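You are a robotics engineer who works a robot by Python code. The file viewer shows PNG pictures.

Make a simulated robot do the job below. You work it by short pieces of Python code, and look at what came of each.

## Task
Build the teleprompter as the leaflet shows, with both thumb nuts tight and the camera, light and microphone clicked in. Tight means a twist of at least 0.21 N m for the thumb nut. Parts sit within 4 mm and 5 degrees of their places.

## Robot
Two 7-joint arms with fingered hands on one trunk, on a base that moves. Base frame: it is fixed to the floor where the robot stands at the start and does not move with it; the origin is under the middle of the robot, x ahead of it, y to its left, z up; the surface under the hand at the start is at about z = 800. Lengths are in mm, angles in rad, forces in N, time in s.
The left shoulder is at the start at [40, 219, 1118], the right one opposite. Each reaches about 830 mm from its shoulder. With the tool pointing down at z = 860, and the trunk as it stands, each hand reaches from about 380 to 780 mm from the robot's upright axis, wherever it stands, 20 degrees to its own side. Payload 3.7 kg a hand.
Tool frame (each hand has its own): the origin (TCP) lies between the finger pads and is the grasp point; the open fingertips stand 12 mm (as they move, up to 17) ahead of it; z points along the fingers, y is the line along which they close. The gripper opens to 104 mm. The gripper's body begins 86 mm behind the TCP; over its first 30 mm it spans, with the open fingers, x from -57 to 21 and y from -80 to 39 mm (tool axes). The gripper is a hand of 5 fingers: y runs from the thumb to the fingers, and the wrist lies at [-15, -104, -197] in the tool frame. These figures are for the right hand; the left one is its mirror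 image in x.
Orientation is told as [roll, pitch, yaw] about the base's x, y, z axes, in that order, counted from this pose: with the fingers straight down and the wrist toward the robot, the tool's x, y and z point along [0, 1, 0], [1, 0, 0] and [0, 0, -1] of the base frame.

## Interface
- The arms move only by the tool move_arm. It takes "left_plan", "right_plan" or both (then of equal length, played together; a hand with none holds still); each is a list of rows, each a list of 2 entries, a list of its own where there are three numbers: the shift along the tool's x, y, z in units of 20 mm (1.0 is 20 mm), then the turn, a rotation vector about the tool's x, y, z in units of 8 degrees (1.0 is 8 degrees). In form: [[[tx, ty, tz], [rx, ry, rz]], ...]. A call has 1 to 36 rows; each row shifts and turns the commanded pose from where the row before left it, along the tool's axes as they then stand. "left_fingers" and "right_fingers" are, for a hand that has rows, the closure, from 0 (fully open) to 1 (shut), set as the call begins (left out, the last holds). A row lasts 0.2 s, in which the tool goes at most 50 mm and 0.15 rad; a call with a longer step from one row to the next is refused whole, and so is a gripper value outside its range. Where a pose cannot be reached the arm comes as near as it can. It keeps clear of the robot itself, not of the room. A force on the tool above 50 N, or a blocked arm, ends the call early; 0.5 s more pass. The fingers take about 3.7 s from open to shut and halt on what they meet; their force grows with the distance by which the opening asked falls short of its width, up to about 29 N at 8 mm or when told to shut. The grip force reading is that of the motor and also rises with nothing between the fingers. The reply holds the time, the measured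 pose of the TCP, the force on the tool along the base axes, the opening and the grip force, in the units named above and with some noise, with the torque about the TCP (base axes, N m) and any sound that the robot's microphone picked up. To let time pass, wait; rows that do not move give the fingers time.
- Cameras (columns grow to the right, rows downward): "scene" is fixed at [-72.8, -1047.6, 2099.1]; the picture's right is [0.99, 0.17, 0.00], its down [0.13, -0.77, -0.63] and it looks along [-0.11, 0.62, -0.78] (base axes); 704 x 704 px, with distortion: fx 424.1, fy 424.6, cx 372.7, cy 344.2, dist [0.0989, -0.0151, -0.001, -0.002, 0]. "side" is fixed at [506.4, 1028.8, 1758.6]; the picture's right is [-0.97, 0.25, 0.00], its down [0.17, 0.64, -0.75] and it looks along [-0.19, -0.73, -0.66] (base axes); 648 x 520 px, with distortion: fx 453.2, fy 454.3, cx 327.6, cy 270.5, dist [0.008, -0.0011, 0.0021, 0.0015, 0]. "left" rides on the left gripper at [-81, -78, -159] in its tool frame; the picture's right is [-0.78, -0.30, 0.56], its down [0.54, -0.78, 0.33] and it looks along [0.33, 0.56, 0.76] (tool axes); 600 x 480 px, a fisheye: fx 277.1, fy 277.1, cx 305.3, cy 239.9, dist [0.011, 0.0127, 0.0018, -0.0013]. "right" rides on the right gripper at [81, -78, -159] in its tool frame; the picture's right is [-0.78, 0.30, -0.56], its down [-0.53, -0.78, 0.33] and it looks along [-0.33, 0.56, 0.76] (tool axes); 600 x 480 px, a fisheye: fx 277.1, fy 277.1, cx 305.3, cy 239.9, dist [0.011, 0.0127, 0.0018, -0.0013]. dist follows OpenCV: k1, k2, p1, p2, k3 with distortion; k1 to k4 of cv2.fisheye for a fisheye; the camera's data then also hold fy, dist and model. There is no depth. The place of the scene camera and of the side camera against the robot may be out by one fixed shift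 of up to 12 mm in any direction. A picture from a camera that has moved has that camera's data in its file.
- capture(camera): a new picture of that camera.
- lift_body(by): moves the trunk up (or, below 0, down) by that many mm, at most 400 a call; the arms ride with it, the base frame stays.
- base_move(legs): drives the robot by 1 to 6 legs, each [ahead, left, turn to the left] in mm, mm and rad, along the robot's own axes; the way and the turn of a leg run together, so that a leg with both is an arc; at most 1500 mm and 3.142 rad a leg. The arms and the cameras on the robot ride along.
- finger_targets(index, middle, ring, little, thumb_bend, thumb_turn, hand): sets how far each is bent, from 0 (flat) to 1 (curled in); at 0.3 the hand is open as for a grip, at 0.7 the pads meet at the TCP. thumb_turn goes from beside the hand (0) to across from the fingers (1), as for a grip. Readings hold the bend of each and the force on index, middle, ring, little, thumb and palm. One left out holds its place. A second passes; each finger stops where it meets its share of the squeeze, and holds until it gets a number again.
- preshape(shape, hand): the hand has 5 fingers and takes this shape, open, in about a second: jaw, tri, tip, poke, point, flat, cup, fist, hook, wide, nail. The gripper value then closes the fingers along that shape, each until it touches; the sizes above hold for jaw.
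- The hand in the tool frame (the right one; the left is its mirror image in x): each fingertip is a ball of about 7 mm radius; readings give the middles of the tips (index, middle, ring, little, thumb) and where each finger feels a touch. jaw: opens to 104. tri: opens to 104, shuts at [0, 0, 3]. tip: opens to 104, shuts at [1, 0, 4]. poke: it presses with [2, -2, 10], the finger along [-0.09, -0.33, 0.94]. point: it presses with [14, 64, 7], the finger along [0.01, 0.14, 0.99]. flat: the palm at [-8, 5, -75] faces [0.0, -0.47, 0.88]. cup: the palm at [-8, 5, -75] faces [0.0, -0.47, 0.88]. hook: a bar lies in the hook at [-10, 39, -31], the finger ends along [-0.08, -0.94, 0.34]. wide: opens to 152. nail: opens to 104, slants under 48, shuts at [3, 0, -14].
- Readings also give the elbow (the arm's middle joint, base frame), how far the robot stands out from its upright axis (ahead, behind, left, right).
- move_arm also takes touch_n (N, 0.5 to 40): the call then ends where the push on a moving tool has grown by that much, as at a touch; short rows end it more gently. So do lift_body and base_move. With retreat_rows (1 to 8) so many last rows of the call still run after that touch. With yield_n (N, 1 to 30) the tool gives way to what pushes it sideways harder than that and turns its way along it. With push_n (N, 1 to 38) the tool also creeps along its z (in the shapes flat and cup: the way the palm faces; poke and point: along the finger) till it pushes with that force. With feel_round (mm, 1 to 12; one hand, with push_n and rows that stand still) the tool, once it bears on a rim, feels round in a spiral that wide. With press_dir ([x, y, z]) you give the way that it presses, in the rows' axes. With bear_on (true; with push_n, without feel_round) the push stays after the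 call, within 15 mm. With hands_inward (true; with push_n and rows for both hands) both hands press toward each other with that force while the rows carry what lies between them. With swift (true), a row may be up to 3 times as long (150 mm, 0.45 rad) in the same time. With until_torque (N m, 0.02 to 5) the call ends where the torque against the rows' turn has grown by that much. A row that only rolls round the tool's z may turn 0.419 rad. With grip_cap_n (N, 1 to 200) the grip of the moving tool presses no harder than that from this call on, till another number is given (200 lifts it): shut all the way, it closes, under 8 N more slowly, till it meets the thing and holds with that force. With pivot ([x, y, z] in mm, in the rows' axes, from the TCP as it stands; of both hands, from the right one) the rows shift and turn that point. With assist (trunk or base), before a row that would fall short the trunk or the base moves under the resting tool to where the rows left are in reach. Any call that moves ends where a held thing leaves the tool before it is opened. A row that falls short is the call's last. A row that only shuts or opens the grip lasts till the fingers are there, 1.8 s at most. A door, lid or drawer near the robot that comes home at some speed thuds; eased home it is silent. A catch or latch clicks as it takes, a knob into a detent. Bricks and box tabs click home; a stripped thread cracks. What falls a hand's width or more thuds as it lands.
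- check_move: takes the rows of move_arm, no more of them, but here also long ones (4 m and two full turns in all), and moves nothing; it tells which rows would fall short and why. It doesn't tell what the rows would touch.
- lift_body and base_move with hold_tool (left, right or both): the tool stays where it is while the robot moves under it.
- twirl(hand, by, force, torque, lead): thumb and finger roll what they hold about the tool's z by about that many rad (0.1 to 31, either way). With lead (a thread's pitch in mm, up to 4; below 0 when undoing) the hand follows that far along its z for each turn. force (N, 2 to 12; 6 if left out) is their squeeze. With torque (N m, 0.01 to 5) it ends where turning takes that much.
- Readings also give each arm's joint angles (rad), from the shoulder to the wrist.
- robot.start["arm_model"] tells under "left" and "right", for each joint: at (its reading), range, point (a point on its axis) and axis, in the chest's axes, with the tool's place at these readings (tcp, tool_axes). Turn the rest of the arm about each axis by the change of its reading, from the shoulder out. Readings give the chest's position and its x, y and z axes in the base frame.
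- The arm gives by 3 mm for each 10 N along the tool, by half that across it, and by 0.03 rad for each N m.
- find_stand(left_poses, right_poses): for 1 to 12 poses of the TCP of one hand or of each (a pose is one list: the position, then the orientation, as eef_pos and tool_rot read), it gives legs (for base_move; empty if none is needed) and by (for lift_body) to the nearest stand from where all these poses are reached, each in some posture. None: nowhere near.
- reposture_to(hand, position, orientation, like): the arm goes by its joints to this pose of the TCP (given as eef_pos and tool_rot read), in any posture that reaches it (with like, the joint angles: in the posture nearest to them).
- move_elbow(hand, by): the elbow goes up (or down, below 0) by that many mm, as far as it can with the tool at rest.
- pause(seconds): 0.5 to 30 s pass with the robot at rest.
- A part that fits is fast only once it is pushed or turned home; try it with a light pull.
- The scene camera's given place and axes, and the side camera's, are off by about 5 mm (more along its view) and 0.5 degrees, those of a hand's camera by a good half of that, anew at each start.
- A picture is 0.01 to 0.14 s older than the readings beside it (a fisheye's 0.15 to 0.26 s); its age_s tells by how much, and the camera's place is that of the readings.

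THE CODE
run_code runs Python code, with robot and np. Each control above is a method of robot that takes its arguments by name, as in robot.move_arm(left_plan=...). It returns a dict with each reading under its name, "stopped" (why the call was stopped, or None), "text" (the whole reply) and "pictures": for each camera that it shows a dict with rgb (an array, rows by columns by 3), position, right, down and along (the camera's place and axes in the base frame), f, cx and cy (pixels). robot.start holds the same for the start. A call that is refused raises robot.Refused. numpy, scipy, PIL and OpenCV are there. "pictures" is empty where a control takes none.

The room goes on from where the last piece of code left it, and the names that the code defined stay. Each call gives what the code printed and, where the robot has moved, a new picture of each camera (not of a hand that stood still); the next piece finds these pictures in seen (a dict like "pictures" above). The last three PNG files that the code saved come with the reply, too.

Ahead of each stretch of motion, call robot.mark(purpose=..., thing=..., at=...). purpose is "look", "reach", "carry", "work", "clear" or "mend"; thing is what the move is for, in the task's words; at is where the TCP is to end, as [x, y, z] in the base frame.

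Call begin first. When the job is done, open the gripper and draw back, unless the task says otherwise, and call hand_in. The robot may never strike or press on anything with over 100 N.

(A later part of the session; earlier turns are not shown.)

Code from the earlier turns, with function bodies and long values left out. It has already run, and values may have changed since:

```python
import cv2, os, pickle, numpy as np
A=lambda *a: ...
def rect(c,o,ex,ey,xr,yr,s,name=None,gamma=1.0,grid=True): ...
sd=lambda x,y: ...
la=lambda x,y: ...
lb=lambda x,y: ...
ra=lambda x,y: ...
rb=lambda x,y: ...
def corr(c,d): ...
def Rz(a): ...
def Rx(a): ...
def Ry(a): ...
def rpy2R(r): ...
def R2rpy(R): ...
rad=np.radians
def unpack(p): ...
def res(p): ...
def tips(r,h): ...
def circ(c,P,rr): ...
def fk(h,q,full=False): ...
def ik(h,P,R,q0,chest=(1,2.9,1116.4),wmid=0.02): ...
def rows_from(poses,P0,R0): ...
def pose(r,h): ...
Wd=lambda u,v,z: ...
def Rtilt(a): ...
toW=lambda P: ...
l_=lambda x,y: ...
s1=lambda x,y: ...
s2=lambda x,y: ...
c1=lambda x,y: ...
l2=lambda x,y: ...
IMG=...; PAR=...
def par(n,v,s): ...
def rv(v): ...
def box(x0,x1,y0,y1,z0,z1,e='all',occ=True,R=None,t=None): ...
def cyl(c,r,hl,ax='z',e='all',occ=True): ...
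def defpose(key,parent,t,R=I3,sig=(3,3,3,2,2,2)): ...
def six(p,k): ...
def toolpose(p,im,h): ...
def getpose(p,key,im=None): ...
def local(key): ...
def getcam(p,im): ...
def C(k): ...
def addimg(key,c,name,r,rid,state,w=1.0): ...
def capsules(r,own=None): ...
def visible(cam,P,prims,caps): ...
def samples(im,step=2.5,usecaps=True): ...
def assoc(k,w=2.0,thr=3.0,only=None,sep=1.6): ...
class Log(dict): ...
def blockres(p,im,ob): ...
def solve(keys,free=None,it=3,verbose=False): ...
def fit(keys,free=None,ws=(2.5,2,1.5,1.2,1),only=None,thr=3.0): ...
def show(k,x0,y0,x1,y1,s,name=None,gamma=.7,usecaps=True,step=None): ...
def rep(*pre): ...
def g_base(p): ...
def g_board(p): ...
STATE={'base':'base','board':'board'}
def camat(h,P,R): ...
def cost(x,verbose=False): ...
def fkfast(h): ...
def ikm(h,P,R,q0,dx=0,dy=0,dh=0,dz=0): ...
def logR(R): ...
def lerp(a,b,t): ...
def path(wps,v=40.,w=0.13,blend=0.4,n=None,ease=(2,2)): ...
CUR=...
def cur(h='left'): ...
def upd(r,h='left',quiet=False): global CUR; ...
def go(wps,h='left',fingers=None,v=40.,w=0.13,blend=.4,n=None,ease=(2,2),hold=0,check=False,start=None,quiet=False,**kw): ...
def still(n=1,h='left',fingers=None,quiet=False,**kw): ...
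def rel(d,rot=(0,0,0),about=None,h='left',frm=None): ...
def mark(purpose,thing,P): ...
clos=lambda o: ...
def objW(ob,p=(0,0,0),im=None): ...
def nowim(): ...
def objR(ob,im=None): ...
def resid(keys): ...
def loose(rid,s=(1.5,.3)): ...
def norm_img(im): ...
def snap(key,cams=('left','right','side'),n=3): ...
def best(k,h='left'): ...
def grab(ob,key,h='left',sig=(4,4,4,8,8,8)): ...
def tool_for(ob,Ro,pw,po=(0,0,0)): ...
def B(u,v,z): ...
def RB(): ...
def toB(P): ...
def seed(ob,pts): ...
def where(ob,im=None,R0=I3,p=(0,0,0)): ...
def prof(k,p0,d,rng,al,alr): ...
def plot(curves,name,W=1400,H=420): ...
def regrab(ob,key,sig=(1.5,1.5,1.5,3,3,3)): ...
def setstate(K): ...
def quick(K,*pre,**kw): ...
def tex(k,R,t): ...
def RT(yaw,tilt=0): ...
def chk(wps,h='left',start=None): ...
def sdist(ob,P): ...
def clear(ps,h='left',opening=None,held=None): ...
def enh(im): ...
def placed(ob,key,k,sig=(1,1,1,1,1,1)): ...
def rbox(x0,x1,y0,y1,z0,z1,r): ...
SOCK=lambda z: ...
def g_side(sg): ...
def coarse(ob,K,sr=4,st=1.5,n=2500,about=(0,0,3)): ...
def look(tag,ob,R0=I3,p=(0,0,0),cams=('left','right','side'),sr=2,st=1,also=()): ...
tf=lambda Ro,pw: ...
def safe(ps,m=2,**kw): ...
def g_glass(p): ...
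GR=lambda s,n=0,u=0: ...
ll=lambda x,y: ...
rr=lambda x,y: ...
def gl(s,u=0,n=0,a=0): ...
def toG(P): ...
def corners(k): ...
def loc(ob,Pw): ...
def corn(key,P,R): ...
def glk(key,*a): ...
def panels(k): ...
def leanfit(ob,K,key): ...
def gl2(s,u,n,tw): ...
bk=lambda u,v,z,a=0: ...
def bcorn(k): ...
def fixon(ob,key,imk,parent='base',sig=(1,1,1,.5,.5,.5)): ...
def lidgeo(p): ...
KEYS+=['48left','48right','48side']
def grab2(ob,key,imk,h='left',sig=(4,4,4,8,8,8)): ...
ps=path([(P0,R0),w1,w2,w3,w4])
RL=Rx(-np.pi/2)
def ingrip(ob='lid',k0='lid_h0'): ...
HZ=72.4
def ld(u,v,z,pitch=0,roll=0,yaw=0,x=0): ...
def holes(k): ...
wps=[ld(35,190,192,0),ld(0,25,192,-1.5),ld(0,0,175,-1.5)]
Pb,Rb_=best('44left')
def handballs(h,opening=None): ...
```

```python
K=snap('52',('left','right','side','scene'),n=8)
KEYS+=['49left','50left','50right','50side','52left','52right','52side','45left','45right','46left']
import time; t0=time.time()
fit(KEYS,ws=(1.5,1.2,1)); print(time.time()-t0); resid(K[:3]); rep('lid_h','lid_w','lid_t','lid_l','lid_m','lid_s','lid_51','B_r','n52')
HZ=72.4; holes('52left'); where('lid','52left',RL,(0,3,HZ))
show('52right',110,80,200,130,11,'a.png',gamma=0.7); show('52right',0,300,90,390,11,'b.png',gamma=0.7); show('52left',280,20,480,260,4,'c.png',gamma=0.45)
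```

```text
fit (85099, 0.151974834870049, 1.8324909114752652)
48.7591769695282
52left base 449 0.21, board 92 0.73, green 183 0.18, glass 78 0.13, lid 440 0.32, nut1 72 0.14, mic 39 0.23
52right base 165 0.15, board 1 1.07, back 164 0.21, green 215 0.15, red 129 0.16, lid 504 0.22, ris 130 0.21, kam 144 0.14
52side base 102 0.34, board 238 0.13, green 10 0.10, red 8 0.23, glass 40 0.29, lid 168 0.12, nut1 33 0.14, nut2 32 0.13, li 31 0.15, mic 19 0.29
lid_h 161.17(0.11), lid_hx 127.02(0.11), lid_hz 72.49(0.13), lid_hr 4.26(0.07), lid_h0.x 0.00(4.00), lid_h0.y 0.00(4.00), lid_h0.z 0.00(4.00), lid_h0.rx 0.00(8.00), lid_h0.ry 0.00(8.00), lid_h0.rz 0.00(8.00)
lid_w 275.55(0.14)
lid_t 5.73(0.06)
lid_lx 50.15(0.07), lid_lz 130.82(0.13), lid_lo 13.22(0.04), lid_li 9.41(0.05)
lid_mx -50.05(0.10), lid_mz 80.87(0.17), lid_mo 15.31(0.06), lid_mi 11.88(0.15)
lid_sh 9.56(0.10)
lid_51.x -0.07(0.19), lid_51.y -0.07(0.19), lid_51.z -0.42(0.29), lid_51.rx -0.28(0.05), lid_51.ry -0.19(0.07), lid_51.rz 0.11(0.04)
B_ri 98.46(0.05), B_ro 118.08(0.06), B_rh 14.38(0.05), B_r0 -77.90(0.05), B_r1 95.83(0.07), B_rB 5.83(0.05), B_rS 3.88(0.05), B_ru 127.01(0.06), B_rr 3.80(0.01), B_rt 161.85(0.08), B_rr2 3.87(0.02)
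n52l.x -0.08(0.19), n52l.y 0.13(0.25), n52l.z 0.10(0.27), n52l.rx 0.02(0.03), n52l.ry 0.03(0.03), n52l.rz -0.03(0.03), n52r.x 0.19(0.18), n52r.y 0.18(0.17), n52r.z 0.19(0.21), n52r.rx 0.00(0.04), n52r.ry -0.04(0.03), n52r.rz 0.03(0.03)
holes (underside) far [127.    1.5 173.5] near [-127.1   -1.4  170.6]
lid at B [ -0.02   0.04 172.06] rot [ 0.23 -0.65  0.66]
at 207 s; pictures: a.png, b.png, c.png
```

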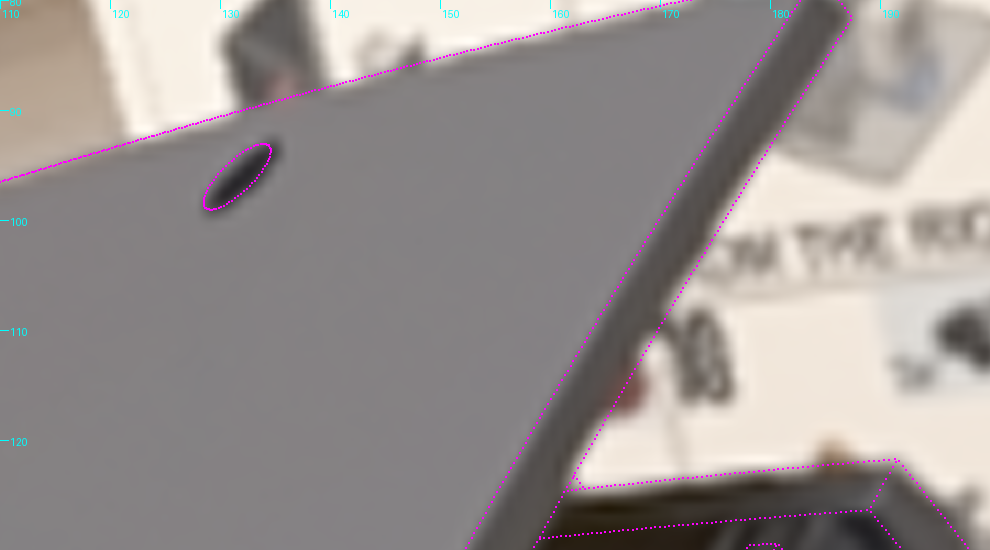

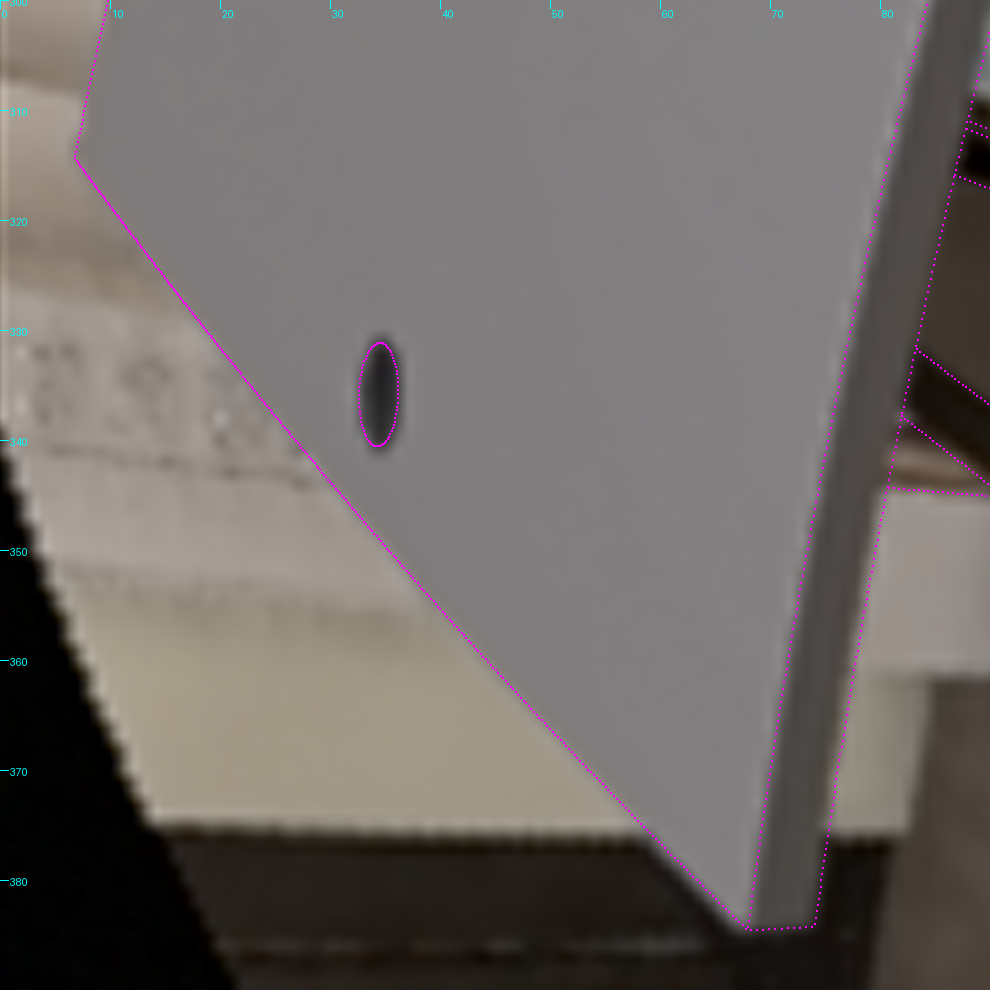

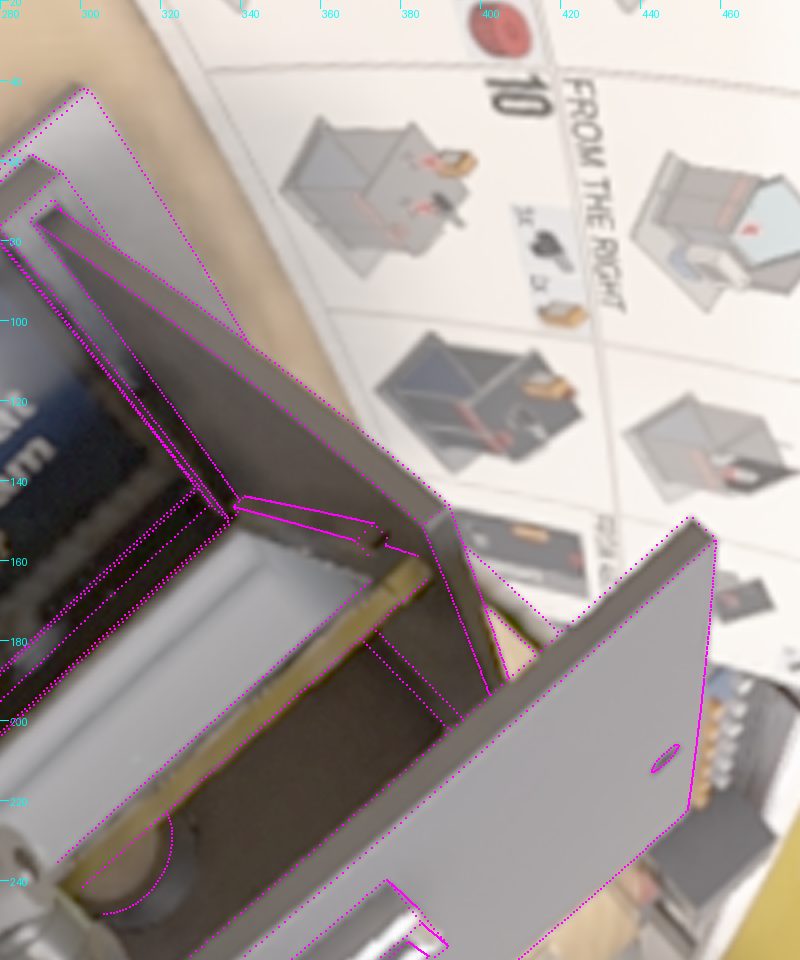

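```python
w=ld(0,0,164.5,2,-0.3)
r=go([w],v=2.5,w=0.015,ease=(1,1),start=best('52left'),hold=3)
K=look('53','lid',RL,(0,3,HZ),sr=0.5,st=0.5); ingrip(); holes('53left'); print(CUR['left_mean force'])
```

```text
left t 208.4 W [  1.5  73.1 981. ] rot [-2.369, 1.338, -0.684] F [-1.6  4.5  2.3] T [ 0.29  0.08 -0.06] open 0.0 grip 29.0 ff [17.9, 19.9, 1.3, 0.0, 29.6, 0.1] 
   q [1.173, 1.038, -1.595, 1.841, 2.389, -0.501, 1.644] chest [1.6, 0.1, 1208.5] stop None
    ['left_mean force: [-0.76, 3.62, 2.81]', 'left_touch: [[-6.3, 2.1, 4.2], [10.2, -0.2, 4.5], [27.4, -2.9, 1.5], -, [2.2, -4.9, 2.1]]', 'right_mean force: [-0.08, 0.01, -0.05]', "left joints allow a turn about the tool's z of: [4.189, -1.92]"]
fit (1892, 0.17212399534740547, 0.024537596542772527)
coarse [ 0.1 -0.5  0.  -0.  -0.7  0.1] 488 511
fit (3004, 0.2132395822849261, 0.009902413148801477)
53left base 425 0.22, board 97 0.69, green 184 0.11, glass 85 0.14, lid 438 0.37, nut1 89 0.13, mic 43 0.24, kam 11 0.32
53right base 158 0.12, board 13 0.24, back 169 0.25, green 202 0.20, red 115 0.26, lid 529 0.22, ris 128 0.18, kam 143 0.16
53side base 107 0.32, board 238 0.13, green 13 0.17, red 6 0.30, glass 37 0.30, lid 175 0.21, nut1 33 0.13, nut2 32 0.13, li 31 0.15, mic 20 0.26
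lid_53.x 0.05(0.12), lid_53.y -0.33(0.15), lid_53.z -0.43(0.15), lid_53.rx -0.04(0.06), lid_53.ry -0.07(0.06), lid_53.rz 0.16(0.04)
n53l.x 1.25(0.07), n53l.y -0.51(0.11), n53l.z -0.13(0.07), n53l.rx 0.02(0.03), n53l.ry -0.03(0.03), n53l.rz 0.05(0.02)
n53r.x 0.25(0.10), n53r.y -0.05(0.08), n53r.z -0.30(0.14), n53r.rx 0.03(0.03), n53r.ry 0.04(0.03), n53r.rz 0.02(0.03)
lid at B [ -1.76   1.8  166.57] rot [ 1.83 -0.6   0.79]
tcp in obj [  3.8   2.2 144.1] rot in tool [-11.3   1.5   2.2]
holes (underside) far [125.3   3.5 167.9] near [-128.8    0.1  165.2]
[-0.76, 3.62, 2.81]
at 208 s; pictures: scene, left, side
```

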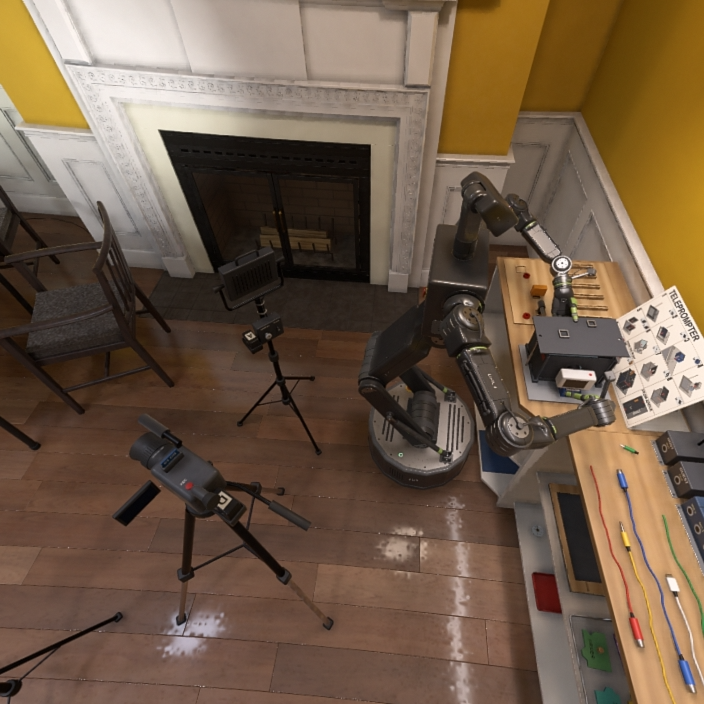

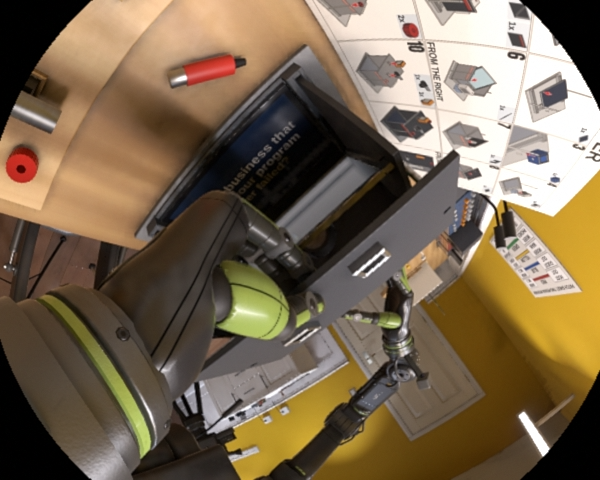

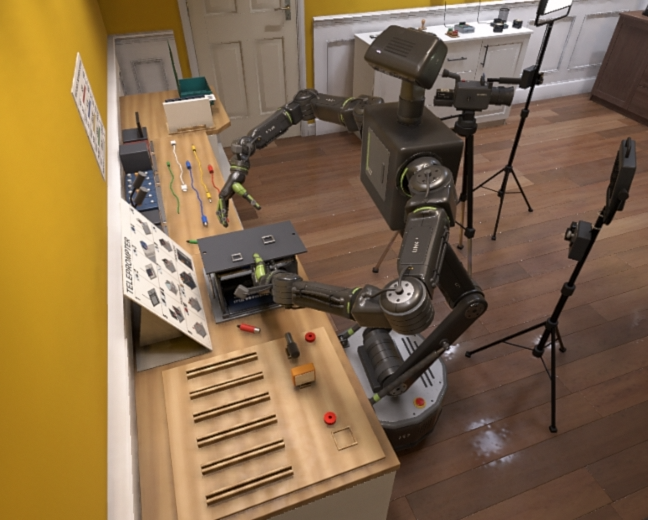

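```python
def glassedge(P,R,x=11.5):
    out=[]
    for y in(-2,2):
        a=R.T@(objW('glass',(-50,y,PAR['glass_h']))-P); b=R.T@(objW('glass',(50,y,PAR['glass_h']))-P); out.append((a+(b-a)*(x-a[0])/(b[0]-a[0]))[1:].round(1))
    return out
for k in('52left','53left'): print(k,glassedge(*best(k)),'force in tool',best(k)[1].T@A(-.76,3.6,5.3))
print([toB(objW('glass',(0,y,PAR['glass_h']))).round(1) for y in(-2,2)])
w=ld(0,-0.7,164.3,6.3,0); print(glassedge(*w),glassedge(*ld(0,0,158.3,10.8,0)))
mark('mend','lid',w[0])
r=go([w],v=2.5,w=0.02,ease=(1,1),start=best('53left'),hold=3)
K=look('54','lid',RL,(0,3,HZ),sr=0.5,st=0.5); ingrip(); holes('54left'); print(CUR['left_mean force'],glassedge(*best('54left')))
```

```text
52left [array([29.5, -6.4]), array([31.7, -9.7])] force in tool [-0.634 -5.884 -2.569]
53left [array([25.6, -3.6]), array([28. , -6.9])] force in tool [-0.568 -5.815 -2.736]
[array([ -0.3,  72.5, 142.3]), array([ -0.3,  75.3, 139.5])]
[array([28.8, -4.6]), array([31.4, -7.7])] [array([28.7, -2.4]), array([31.4, -5.3])]
left t 210.1 W [  6.   68.7 982.5] rot [-2.087, 1.397, -0.418] F [-0.1  1.9 -1.9] T [ 0.15  0.01 -0.01] open 0.0 grip 28.3 ff [19.0, 11.8, 1.2, 0.0, 28.0, 0.0] 
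   q [1.295, 1.018, -1.682, 1.847, 2.283, -0.524, 1.799] chest [2.4, 0.3, 1207.8] stop None
    ['left_mean force: [-0.21, 1.07, -1.71]', 'left_touch: [[-5.3, 2.8, 5.0], [10.8, 0.6, 5.5], [27.2, -2.4, 1.1], -, [0.5, -4.9, 1.9]]', 'right_mean force: [0.22, -0.07, -0.17]', "left joints allow a turn about the tool's z of: [6.283, -1.92]"]
fit (1642, 0.17658426402749666, 0.015488158581232318)
coarse [-0.3  0.3 -0.1  0.3  0.3  0.3] 513 528
fit (2772, 0.1826749832333878, 0.02856524185361941)
54left base 321 0.29, board 102 0.59, green 167 0.14, glass 92 0.23, lid 457 0.27, nut1 80 0.10, mic 68 0.22
54right base 158 0.14, board 4 0.26, back 98 0.13, green 193 0.11, red 104 0.20, lid 498 0.13, ris 131 0.20, kam 144 0.14
54side base 107 0.29, board 240 0.12, green 10 0.18, red 4 0.25, glass 9 0.37, lid 155 0.12, nut1 33 0.14, nut2 32 0.12, li 30 0.13, mic 19 0.19
lid_54.x -0.05(0.12), lid_54.y -0.35(0.12), lid_54.z 0.56(0.15), lid_54.rx 0.04(0.05), lid_54.ry 0.12(0.06), lid_54.rz -0.07(0.03)
n54l.x 0.23(0.07), n54l.y -0.03(0.10), n54l.z 0.14(0.08), n54l.rx 0.01(0.03), n54l.ry 0.04(0.03), n54l.rz -0.04(0.02)
n54r.x -0.22(0.10), n54r.y -0.50(0.08), n54r.z -0.92(0.14), n54r.rx -0.01(0.03), n54r.ry -0.02(0.03), n54r.rz 0.02(0.03)
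lid at B [  1.32  -2.21 163.  ] rot [ 6.17 -0.07 -0.47]
tcp in obj [  3.2   2.3 144.5] rot in tool [-10.9   1.9   2.5]
holes (underside) far [128.4  -3.3 163.1] near [-125.7   -1.2  162.9]
[-0.21, 1.07, -1.71] [array([27.4, -5.5]), array([29.9, -8.6])]
at 210 s; pictures: scene, left, side
```

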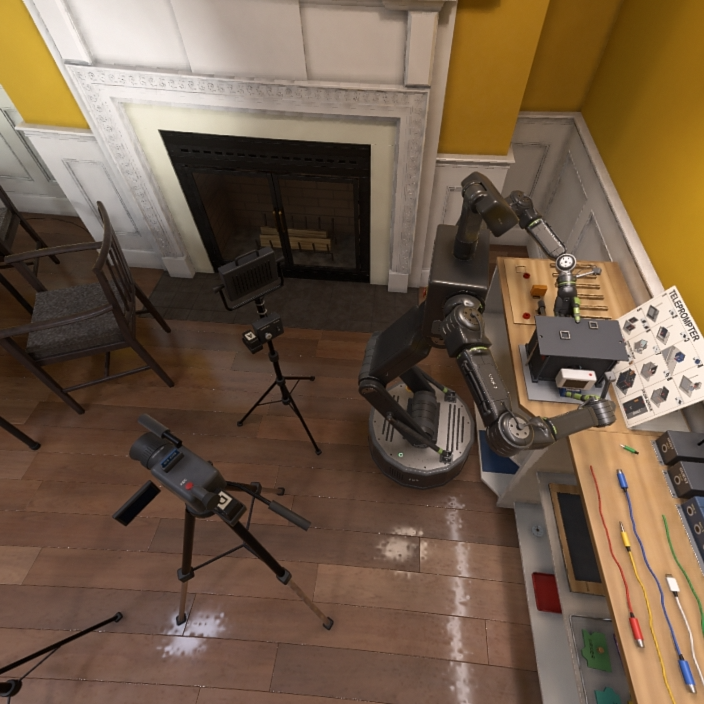

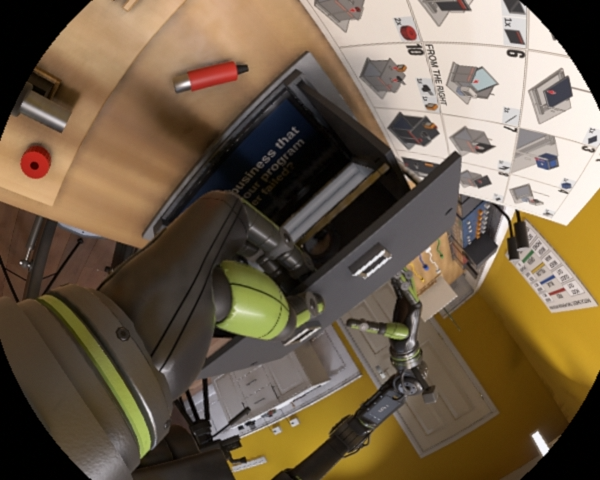

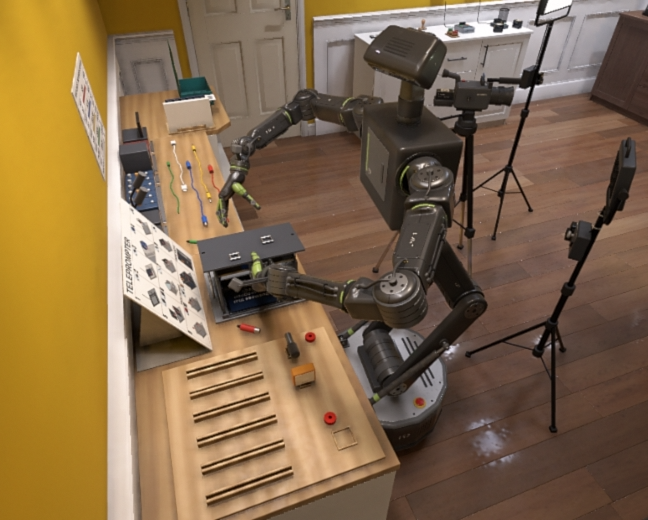

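```python
wps=[ld(0,-1.5,163.2,6.8),ld(0,-1.3,159.8,9.8),ld(0,1.2,159,10.6)]
print([glassedge(*w)[0] for w in wps])
mark('carry','lid',wps[-1][0])
r=go(wps,v=0.8,w=0.014,blend=0.3,ease=(1,1),start=best('54left'),hold=3)
K=look('55','lid',RL,(0,3,HZ),sr=1.5,st=0.5); ingrip(); holes('55left'); print(CUR['left_mean force'],glassedge(*best('55left')))
show('55right',115,85,205,135,11,'a.png',gamma=0.7); show('55right',10,300,110,390,10,'b.png',gamma=0.7)
```

```text
[array([28.3, -4.7]), array([28.9, -3.5]), array([29.1, -0.8])]
left t 213.4 W [  4.9  70.2 983.3] rot [-1.671, 1.422, 0.0] F [ 1.  -1.1 -4.1] T [ 0.13 -0.    0.05] open 0.0 grip 28.6 ff [19.3, 8.7, 1.3, 0.0, 26.9, 0.1] 
   q [1.386, 1.021, -1.756, 1.878, 2.18, -0.527, 1.932] chest [2.5, -0.1, 1207.8] stop None
    ['left_mean force: [0.19, 0.23, -2.73]', 'left_touch: [[-6.6, 3.5, 5.0], [11.4, -0.1, 4.8], [27.2, -2.8, 1.5], -, [1.0, -4.1, 2.5]]', 'right_mean force: [0.18, -0.01, 0.11]', "left joints allow a turn about the tool's z of: [6.283, -1.92]"]
fit (1429, 0.17214674716566786, 0.017258600740247158)
coarse [ 0.   0.4 -0.4 -0.2  0.   0.8] 439 490
fit (2529, 0.16833250870692917, 0.01713807116628121)
55left base 217 0.33, board 109 0.52, green 160 0.17, glass 41 0.28, lid 420 0.24, nut1 76 0.10, mic 92 0.22
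55right base 157 0.13, board 6 0.12, back 18 0.29, green 191 0.12, red 98 0.23, lid 526 0.10, ris 131 0.19, kam 143 0.15
55side base 103 0.33, board 240 0.13, green 10 0.17, glass 6 0.57, lid 144 0.17, nut1 33 0.14, nut2 32 0.13, li 30 0.12, mic 19 0.18, kam 1 1.08
lid_55.x -0.11(0.12), lid_55.y -0.63(0.13), lid_55.z 0.45(0.16), lid_55.rx 0.13(0.05), lid_55.ry -0.09(0.06), lid_55.rz 0.07(0.04)
n55l.x -0.42(0.07), n55l.y 0.21(0.10), n55l.z 0.26(0.09), n55l.rx 0.02(0.03), n55l.ry -0.04(0.03), n55l.rz -0.04(0.02)
n55r.x -0.22(0.10), n55r.y -0.31(0.08), n55r.z -0.92(0.15), n55r.rx 0.00(0.03), n55r.ry -0.03(0.03), n55r.rz 0.02(0.03)
lid at B [  0.49   0.57 158.82] rot [10.19 -0.82  0.04]
tcp in obj [  3.3   2.2 144.5] rot in tool [-11.    1.8   3.4]
holes (underside) far [127.5   0.5 160.6] near [-126.6    0.7  157. ]
[0.19, 0.23, -2.73] [array([28.7, -1.6]), array([31.5, -4.5])]
at 213 s; pictures: scene, left, side, a.png, b.png
```

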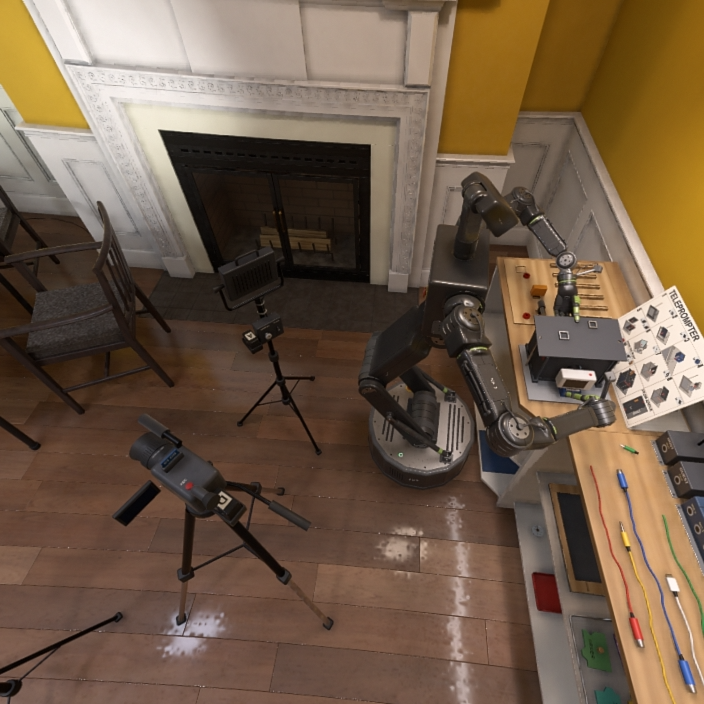

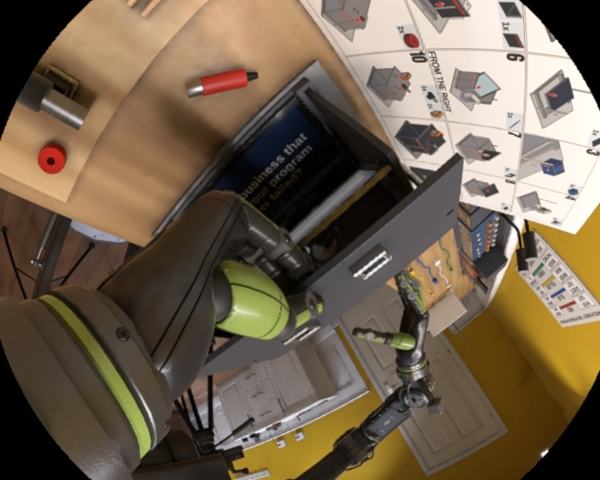

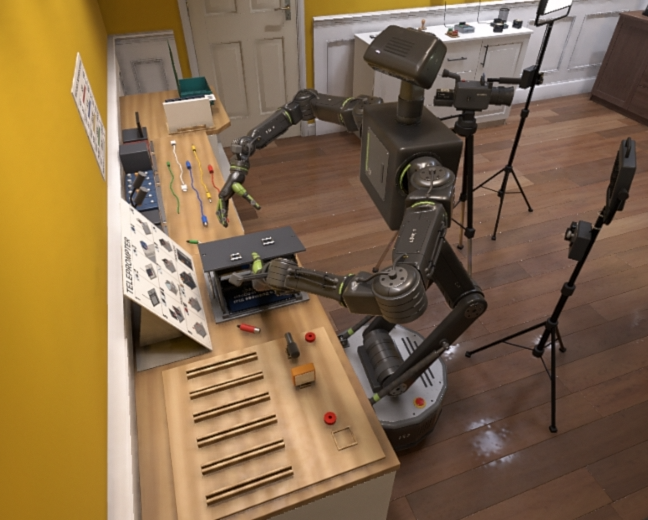

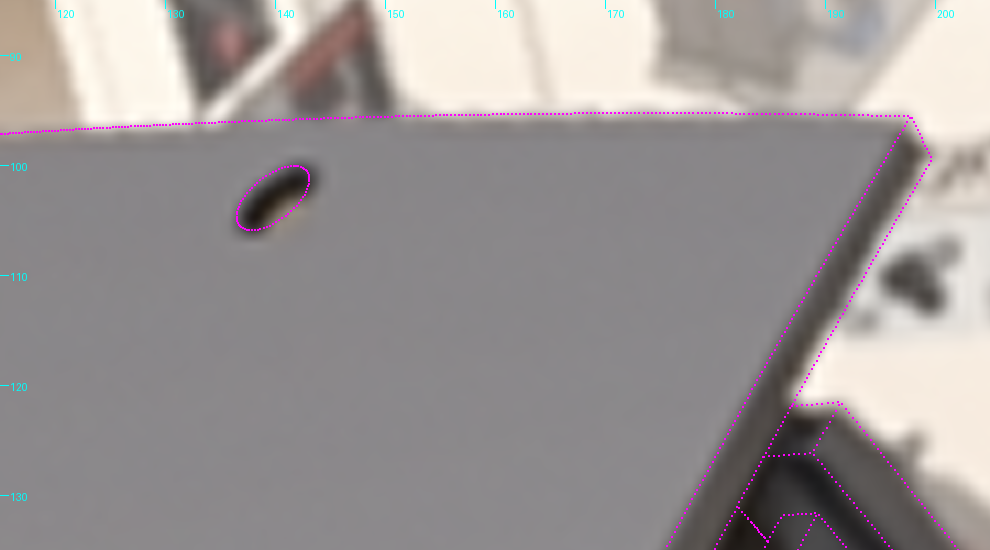

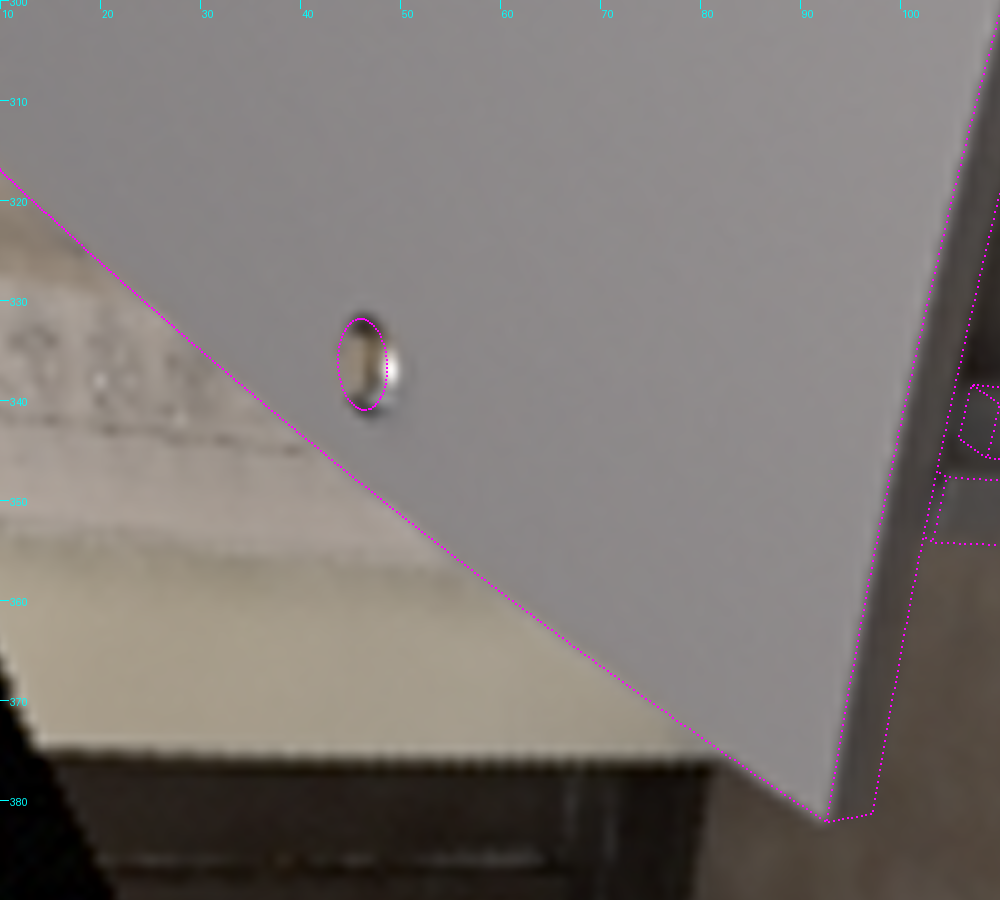

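```python
w=ld(0.4,0.8,156.6,11.6,0.5,0.1)
print(glassedge(*w))
r=go([w],v=0.8,w=0.008,ease=(1,1),start=best('55left'),hold=3)
K=look('56','lid',RL,(0,3,HZ),sr=1,st=0.5); ingrip(); holes('56left'); print(CUR['left_mean force'],glassedge(*best('56left')))
show('56right',115,85,205,135,11,'a.png',gamma=0.7); show('56right',10,300,110,390,10,'b.png',gamma=0.7)
```

```text
[array([28.3, -0.9]), array([31.1, -3.8])]
left t 215.5 W [  5.9  70.3 982.5] rot [-1.473, 1.438, 0.202] F [-0.1 -1.7 -1.9] T [ 0.1   0.02 -0.03] open 0.0 grip 29.7 ff [18.3, 7.9, 1.9, 0.0, 26.1, 0.1] 
   q [1.421, 1.014, -1.785, 1.885, 2.143, -0.536, 1.997] chest [3.1, -1.5, 1208.9] stop None
    ['left_mean force: [-0.3, -1.35, -2.63]', 'left_touch: [[-5.9, 2.0, 4.9], [8.9, 2.1, 5.0], [27.9, -1.9, 0.5], -, [0.9, -4.6, 2.4]]', 'right_mean force: [0.08, 0.16, 0.18]', "left joints allow a turn about the tool's z of: [0.349, -1.745]"]
fit (1362, 0.16332101286983292, 0.02008474781690424)
coarse [-0.4  0.6  0.2  1.8  0.   0.4] 384 469
fit (2489, 0.18025299119786362, 0.01754578783852121)
56left base 154 0.32, board 112 0.41, green 126 0.16, glass 46 0.22, lid 454 0.33, nut1 77 0.14, mic 99 0.29
56right base 158 0.13, board 8 0.08, back 19 0.35, green 188 0.17, red 99 0.23, lid 534 0.12, ris 128 0.22, kam 143 0.13
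56side base 114 0.29, board 240 0.12, green 12 0.15, glass 3 0.87, lid 144 0.10, nut1 33 0.13, nut2 32 0.12, li 30 0.12, mic 19 0.19
lid_56.x 0.16(0.12), lid_56.y -0.33(0.13), lid_56.z -0.11(0.15), lid_56.rx -0.07(0.06), lid_56.ry 0.08(0.06), lid_56.rz 0.03(0.04)
n56l.x -0.94(0.07), n56l.y 0.29(0.10), n56l.z -0.21(0.09), n56l.rx 0.04(0.03), n56l.ry -0.04(0.03), n56l.rz -0.05(0.02)
n56r.x -0.19(0.10), n56r.y -0.49(0.08), n56r.z -0.93(0.15), n56r.rx 0.01(0.03), n56r.ry -0.02(0.03), n56r.rz 0.01(0.03)
lid at B [  1.     1.31 157.91] rot [10.07 -0.33  0.08]
tcp in obj [  2.9   2.1 144.7] rot in tool [-9.3  1.8  3.8]
holes (underside) far [128.1   1.4 158.6] near [-126.1    1.2  157.2]
[-0.3, -1.35, -2.63] [array([27.9,  0.1]), array([30.8, -2.7])]
at 215 s; pictures: scene, left, side, a.png, b.png
```

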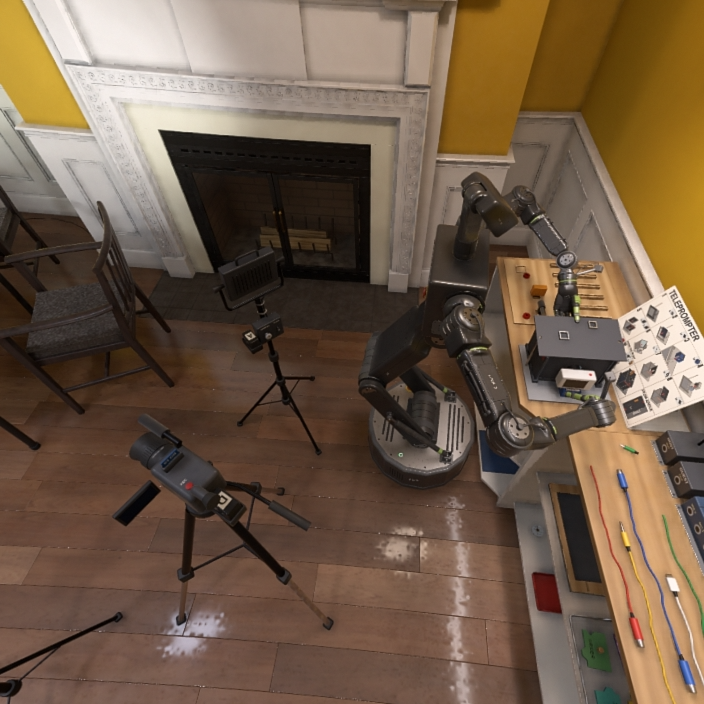

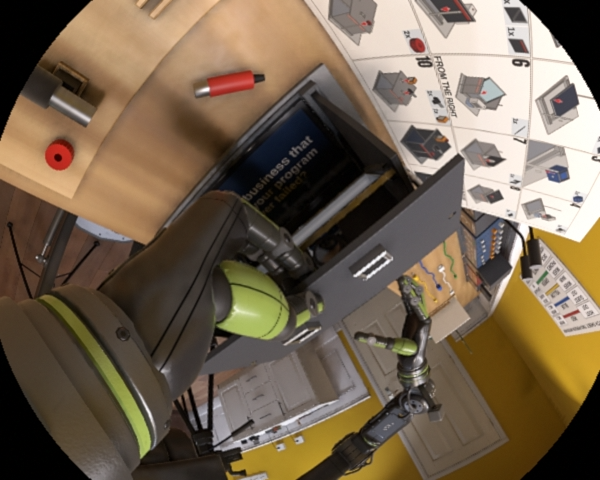

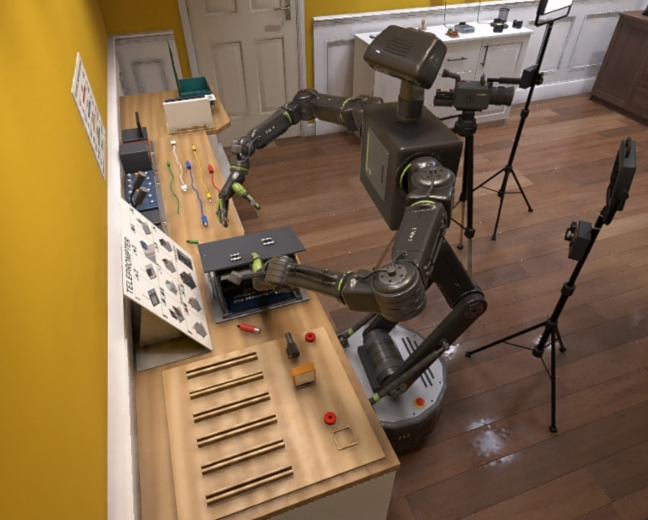

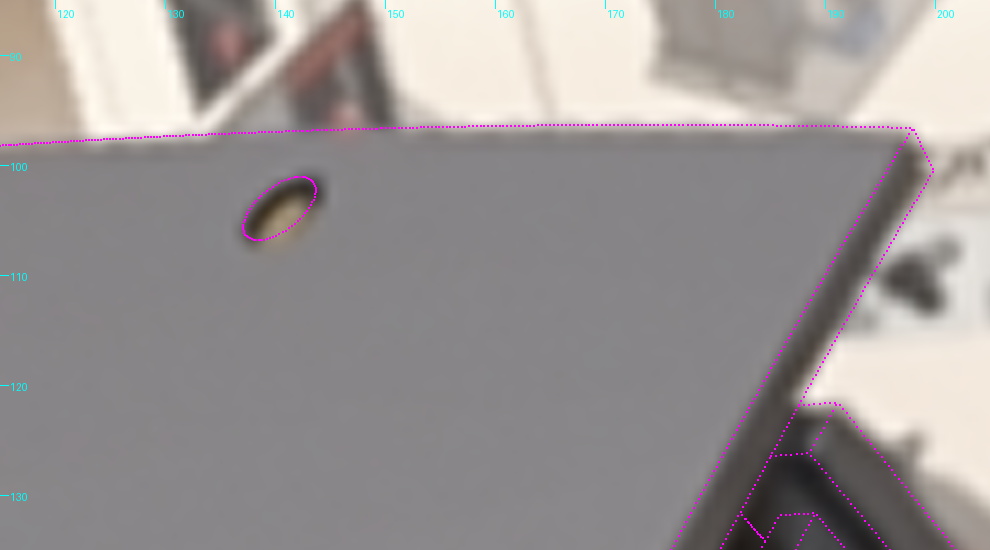

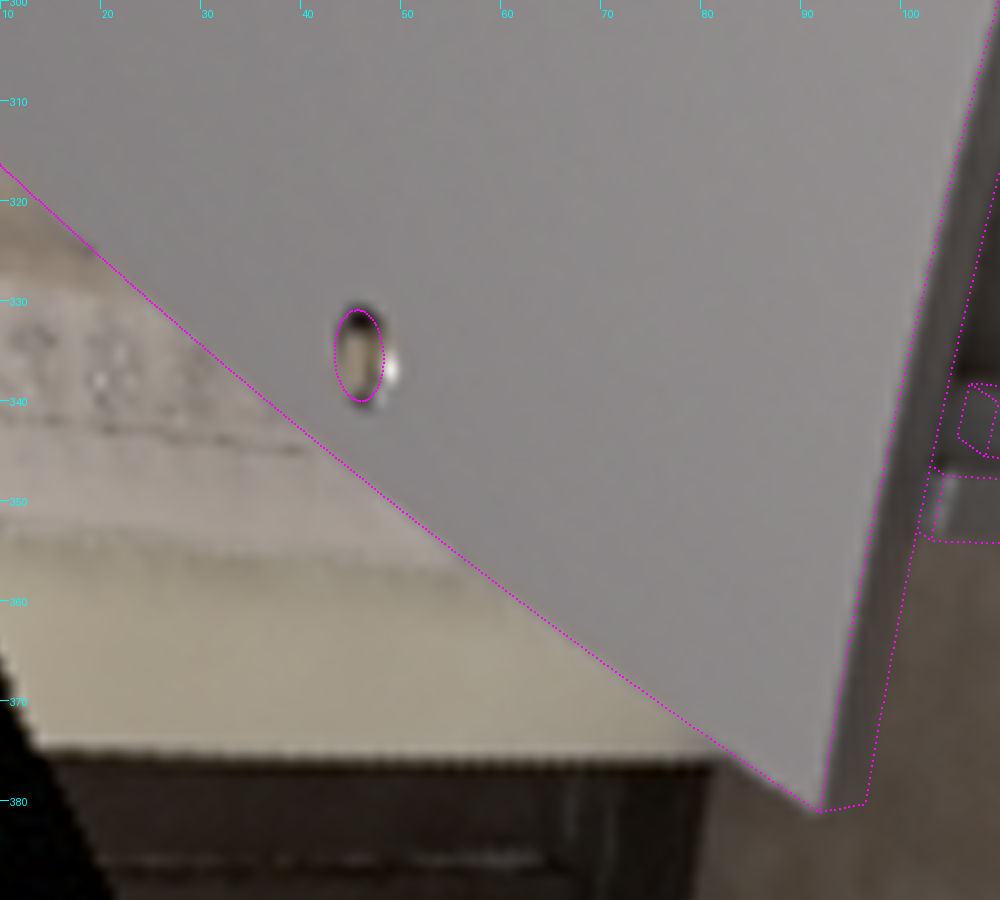

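```python
P0,R0=cur('left'); D=lambda u,v,z:RB()@A(u,v,z)
mark('carry','lid',P0+D(0,16,-31))
r=robot.finger_targets(thumb_bend=0.58,hand='left'); upd(r,'left')
print(CUR['left_fingertips'],CUR['left_bend'])
K=look('57','lid',RL,(0,3,HZ),sr=1,st=1); ingrip(); holes('57left'); print(glassedge(*best('57left')))
```

```text
left t 216.6 W [  5.9  70.8 982.5] rot [-1.497, 1.438, 0.178] F [ 0.4 -0.1 -1.5] T [ 0.02  0.01 -0.01] open 17.9 grip 0.7 ff [0.9, 0.7, 0.1, 0.1, 0.1, 0.0] 
   q [1.417, 1.016, -1.782, 1.883, 2.149, -0.536, 1.991] chest [3.0, -1.1, 1208.9] stop None
    ['left_mean force: [-0.02, -0.28, -2.07]', 'left_touch: [[-6.0, 1.5, 4.9], [8.9, -1.1, 5.7], -, -, -]', 'right_mean force: [-0.05, -0.14, -0.13]']
[[-6.4, 6.8, 4.4], [10.7, 5.3, 4.9], [28.0, 3.1, 0.6], [43.2, 2.2, -12.9], [0.1, -25.6, 3.2]] [0.69, 0.7, 0.71, 0.72, 0.58, 1.0]
fit (1383, 0.16729974014610818, 0.03894142663660475)
coarse [-0.4 -0.6  0.9 -0.8  0.2 -0.3] 395 439
fit (2449, 0.17825018058381073, 0.020276749055614544)
57left base 193 0.34, board 112 0.47, green 121 0.19, glass 40 0.19, lid 385 0.35, nut1 77 0.10, mic 97 0.29
57right base 156 0.14, back 18 0.33, green 188 0.11, red 100 0.21, lid 545 0.13, ris 128 0.19, kam 143 0.15
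57side base 112 0.27, board 242 0.12, green 11 0.12, glass 3 0.48, lid 146 0.09, nut1 33 0.14, nut2 32 0.13, li 30 0.13, mic 19 0.19
lid_57.x 0.20(0.14), lid_57.y -0.30(0.15), lid_57.z -0.22(0.18), lid_57.rx -0.14(0.06), lid_57.ry 0.02(0.06), lid_57.rz -0.05(0.04)
n57l.x -0.66(0.08), n57l.y 0.66(0.11), n57l.z -0.35(0.10), n57l.rx 0.03(0.04), n57l.ry 0.00(0.03), n57l.rz -0.01(0.02)
n57r.x -0.20(0.11), n57r.y -0.47(0.08), n57r.z -0.91(0.16), n57r.rx -0.01(0.04), n57r.ry -0.03(0.03), n57r.rz 0.02(0.03)
lid at B [  0.94   1.29 157.96] rot [10.86  0.    0.  ]
tcp in obj [  2.8   3.5 145.1] rot in tool [-10.2   2.1   3.4]
holes (underside) far [128.    1.3 157.9] near [-126.1    1.3  158. ]
[array([27.6,  0.5]), array([30.5, -2.3])]
at 217 s; pictures: scene, left, side
```

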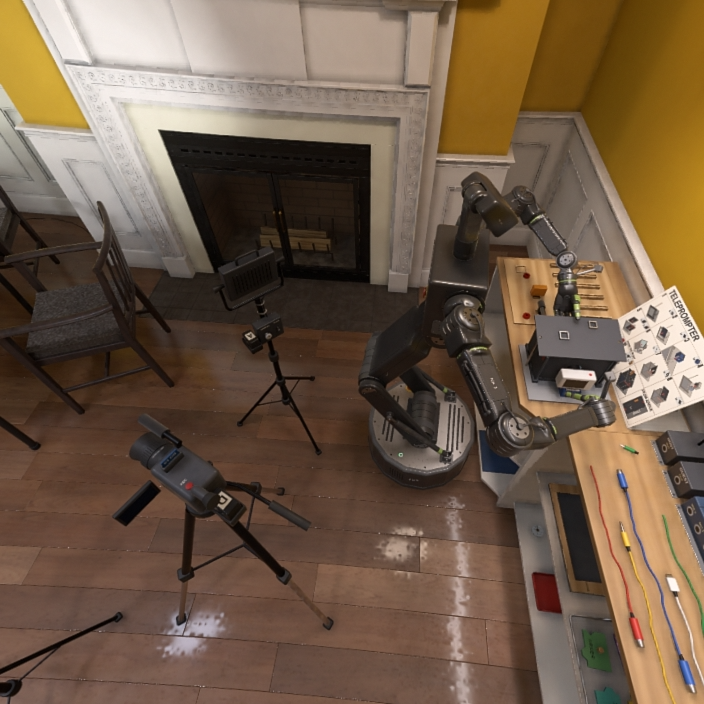

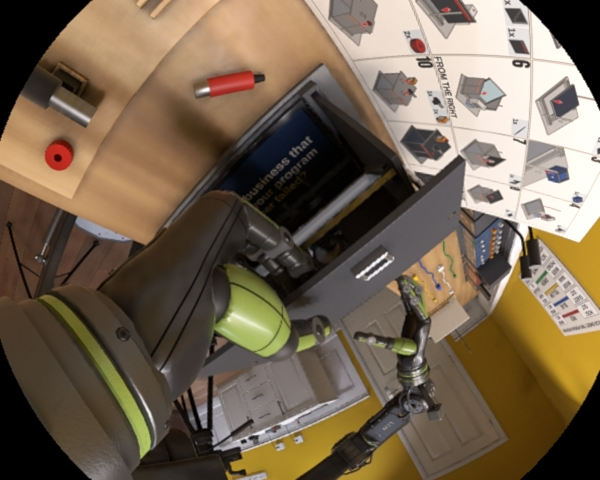

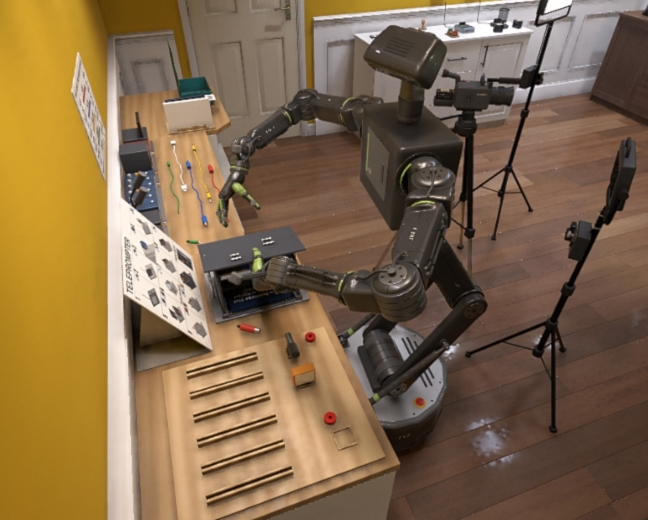

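```python
P0,R0=cur('left')
wps=[(P0+D(0,3,-3.5),R0),(P0+D(0,8,-9),R0),(P0+D(0,14,-17),R0),(P0+D(0,15.3,-24),R0),(P0+D(0,15.3,-33),R0)]
ps=path([(P0,R0)]+wps,v=3.2,blend=0.4,ease=(1,1)); rows=rows_from(ps,P0,R0)+[[[0,0,0],[0,0,0]]]*2; print(len(rows))
r=robot.move_arm(left_plan=rows,touch_n=8); upd(r,'left')
defpose('lid9','base',A(0.5,0.8-HZ,144.3+PAR['lid_t']/2),RL,(1.5,1.5,1.5,1.5,1,1)); STATE['lid']='lid9'
K=snap('58'); quick(K,'lid9',ws=(2.5,2,1.5,1,1)); where('lid','58left',RL,(0,3,HZ)); holes('58left'); print(CUR['left_mean force'])
show('58left',100,100,600,480,2.2,'a.png',gamma=0.6); show('58right',0,70,300,400,3,'b.png',gamma=0.55)
```

```text
15
left t 219.8 W [  5.2  86.5 951. ] rot [-1.499, 1.438, 0.176] F [ 0.6  0.7 -0.6] T [ 0.03 -0.03  0.02] open 16.5 grip 0.1 ff [0.0, 0.0, 0.0, 0.0, 0.1, 0.1] 
   q [1.309, 1.03, -1.747, 1.831, 2.19, -0.536, 1.859] chest [2.8, -1.1, 1209.0] stop None
    ['left_mean force: [-0.49, 0.32, -0.2]', 'right_mean force: [-0.12, -0.09, -0.37]', "left joints allow a turn about the tool's z of: [6.283, -1.92]"]
fit (2284, 0.19540225471069, 0.052502400012499756)
58left base 304 0.23, board 132 0.56, green 129 0.13, red 5 1.12, glass 45 0.17, lid 272 0.51, nut1 90 0.11, mic 93 0.28
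58right base 180 0.14, board 61 0.15, back 20 0.32, green 185 0.12, red 99 0.28, lid 275 0.17, ris 129 0.18, kam 143 0.11
58side base 120 0.35, board 239 0.13, green 8 0.14, red 1 0.17, glass 13 0.84, lid 122 0.19, nut1 33 0.14, nut2 32 0.12, li 30 0.14, mic 20 0.19
lid9.x 0.20(0.14), lid9.y 0.35(0.15), lid9.z 0.66(0.19), lid9.rx -0.16(0.09), lid9.ry -0.06(0.06), lid9.rz -0.17(0.07)
n58l.x -0.02(0.06), n58l.y 0.98(0.10), n58l.z -1.05(0.08), n58l.rx -0.00(0.04), n58l.ry 0.01(0.03), n58l.rz 0.05(0.02)
n58r.x -0.26(0.08), n58r.y -0.22(0.09), n58r.z -1.17(0.14), n58r.rx 0.02(0.03), n58r.ry -0.05(0.03), n58r.rz 0.00(0.02)
lid at B [  0.92   1.14 144.62] rot [-0.16 -0.06 -0.17]
holes (underside) far [128.    0.8 144.8] near [-126.1    1.5  144.5]
[-0.49, 0.32, -0.2]
at 220 s; pictures: scene, left, side, a.png, b.png
```

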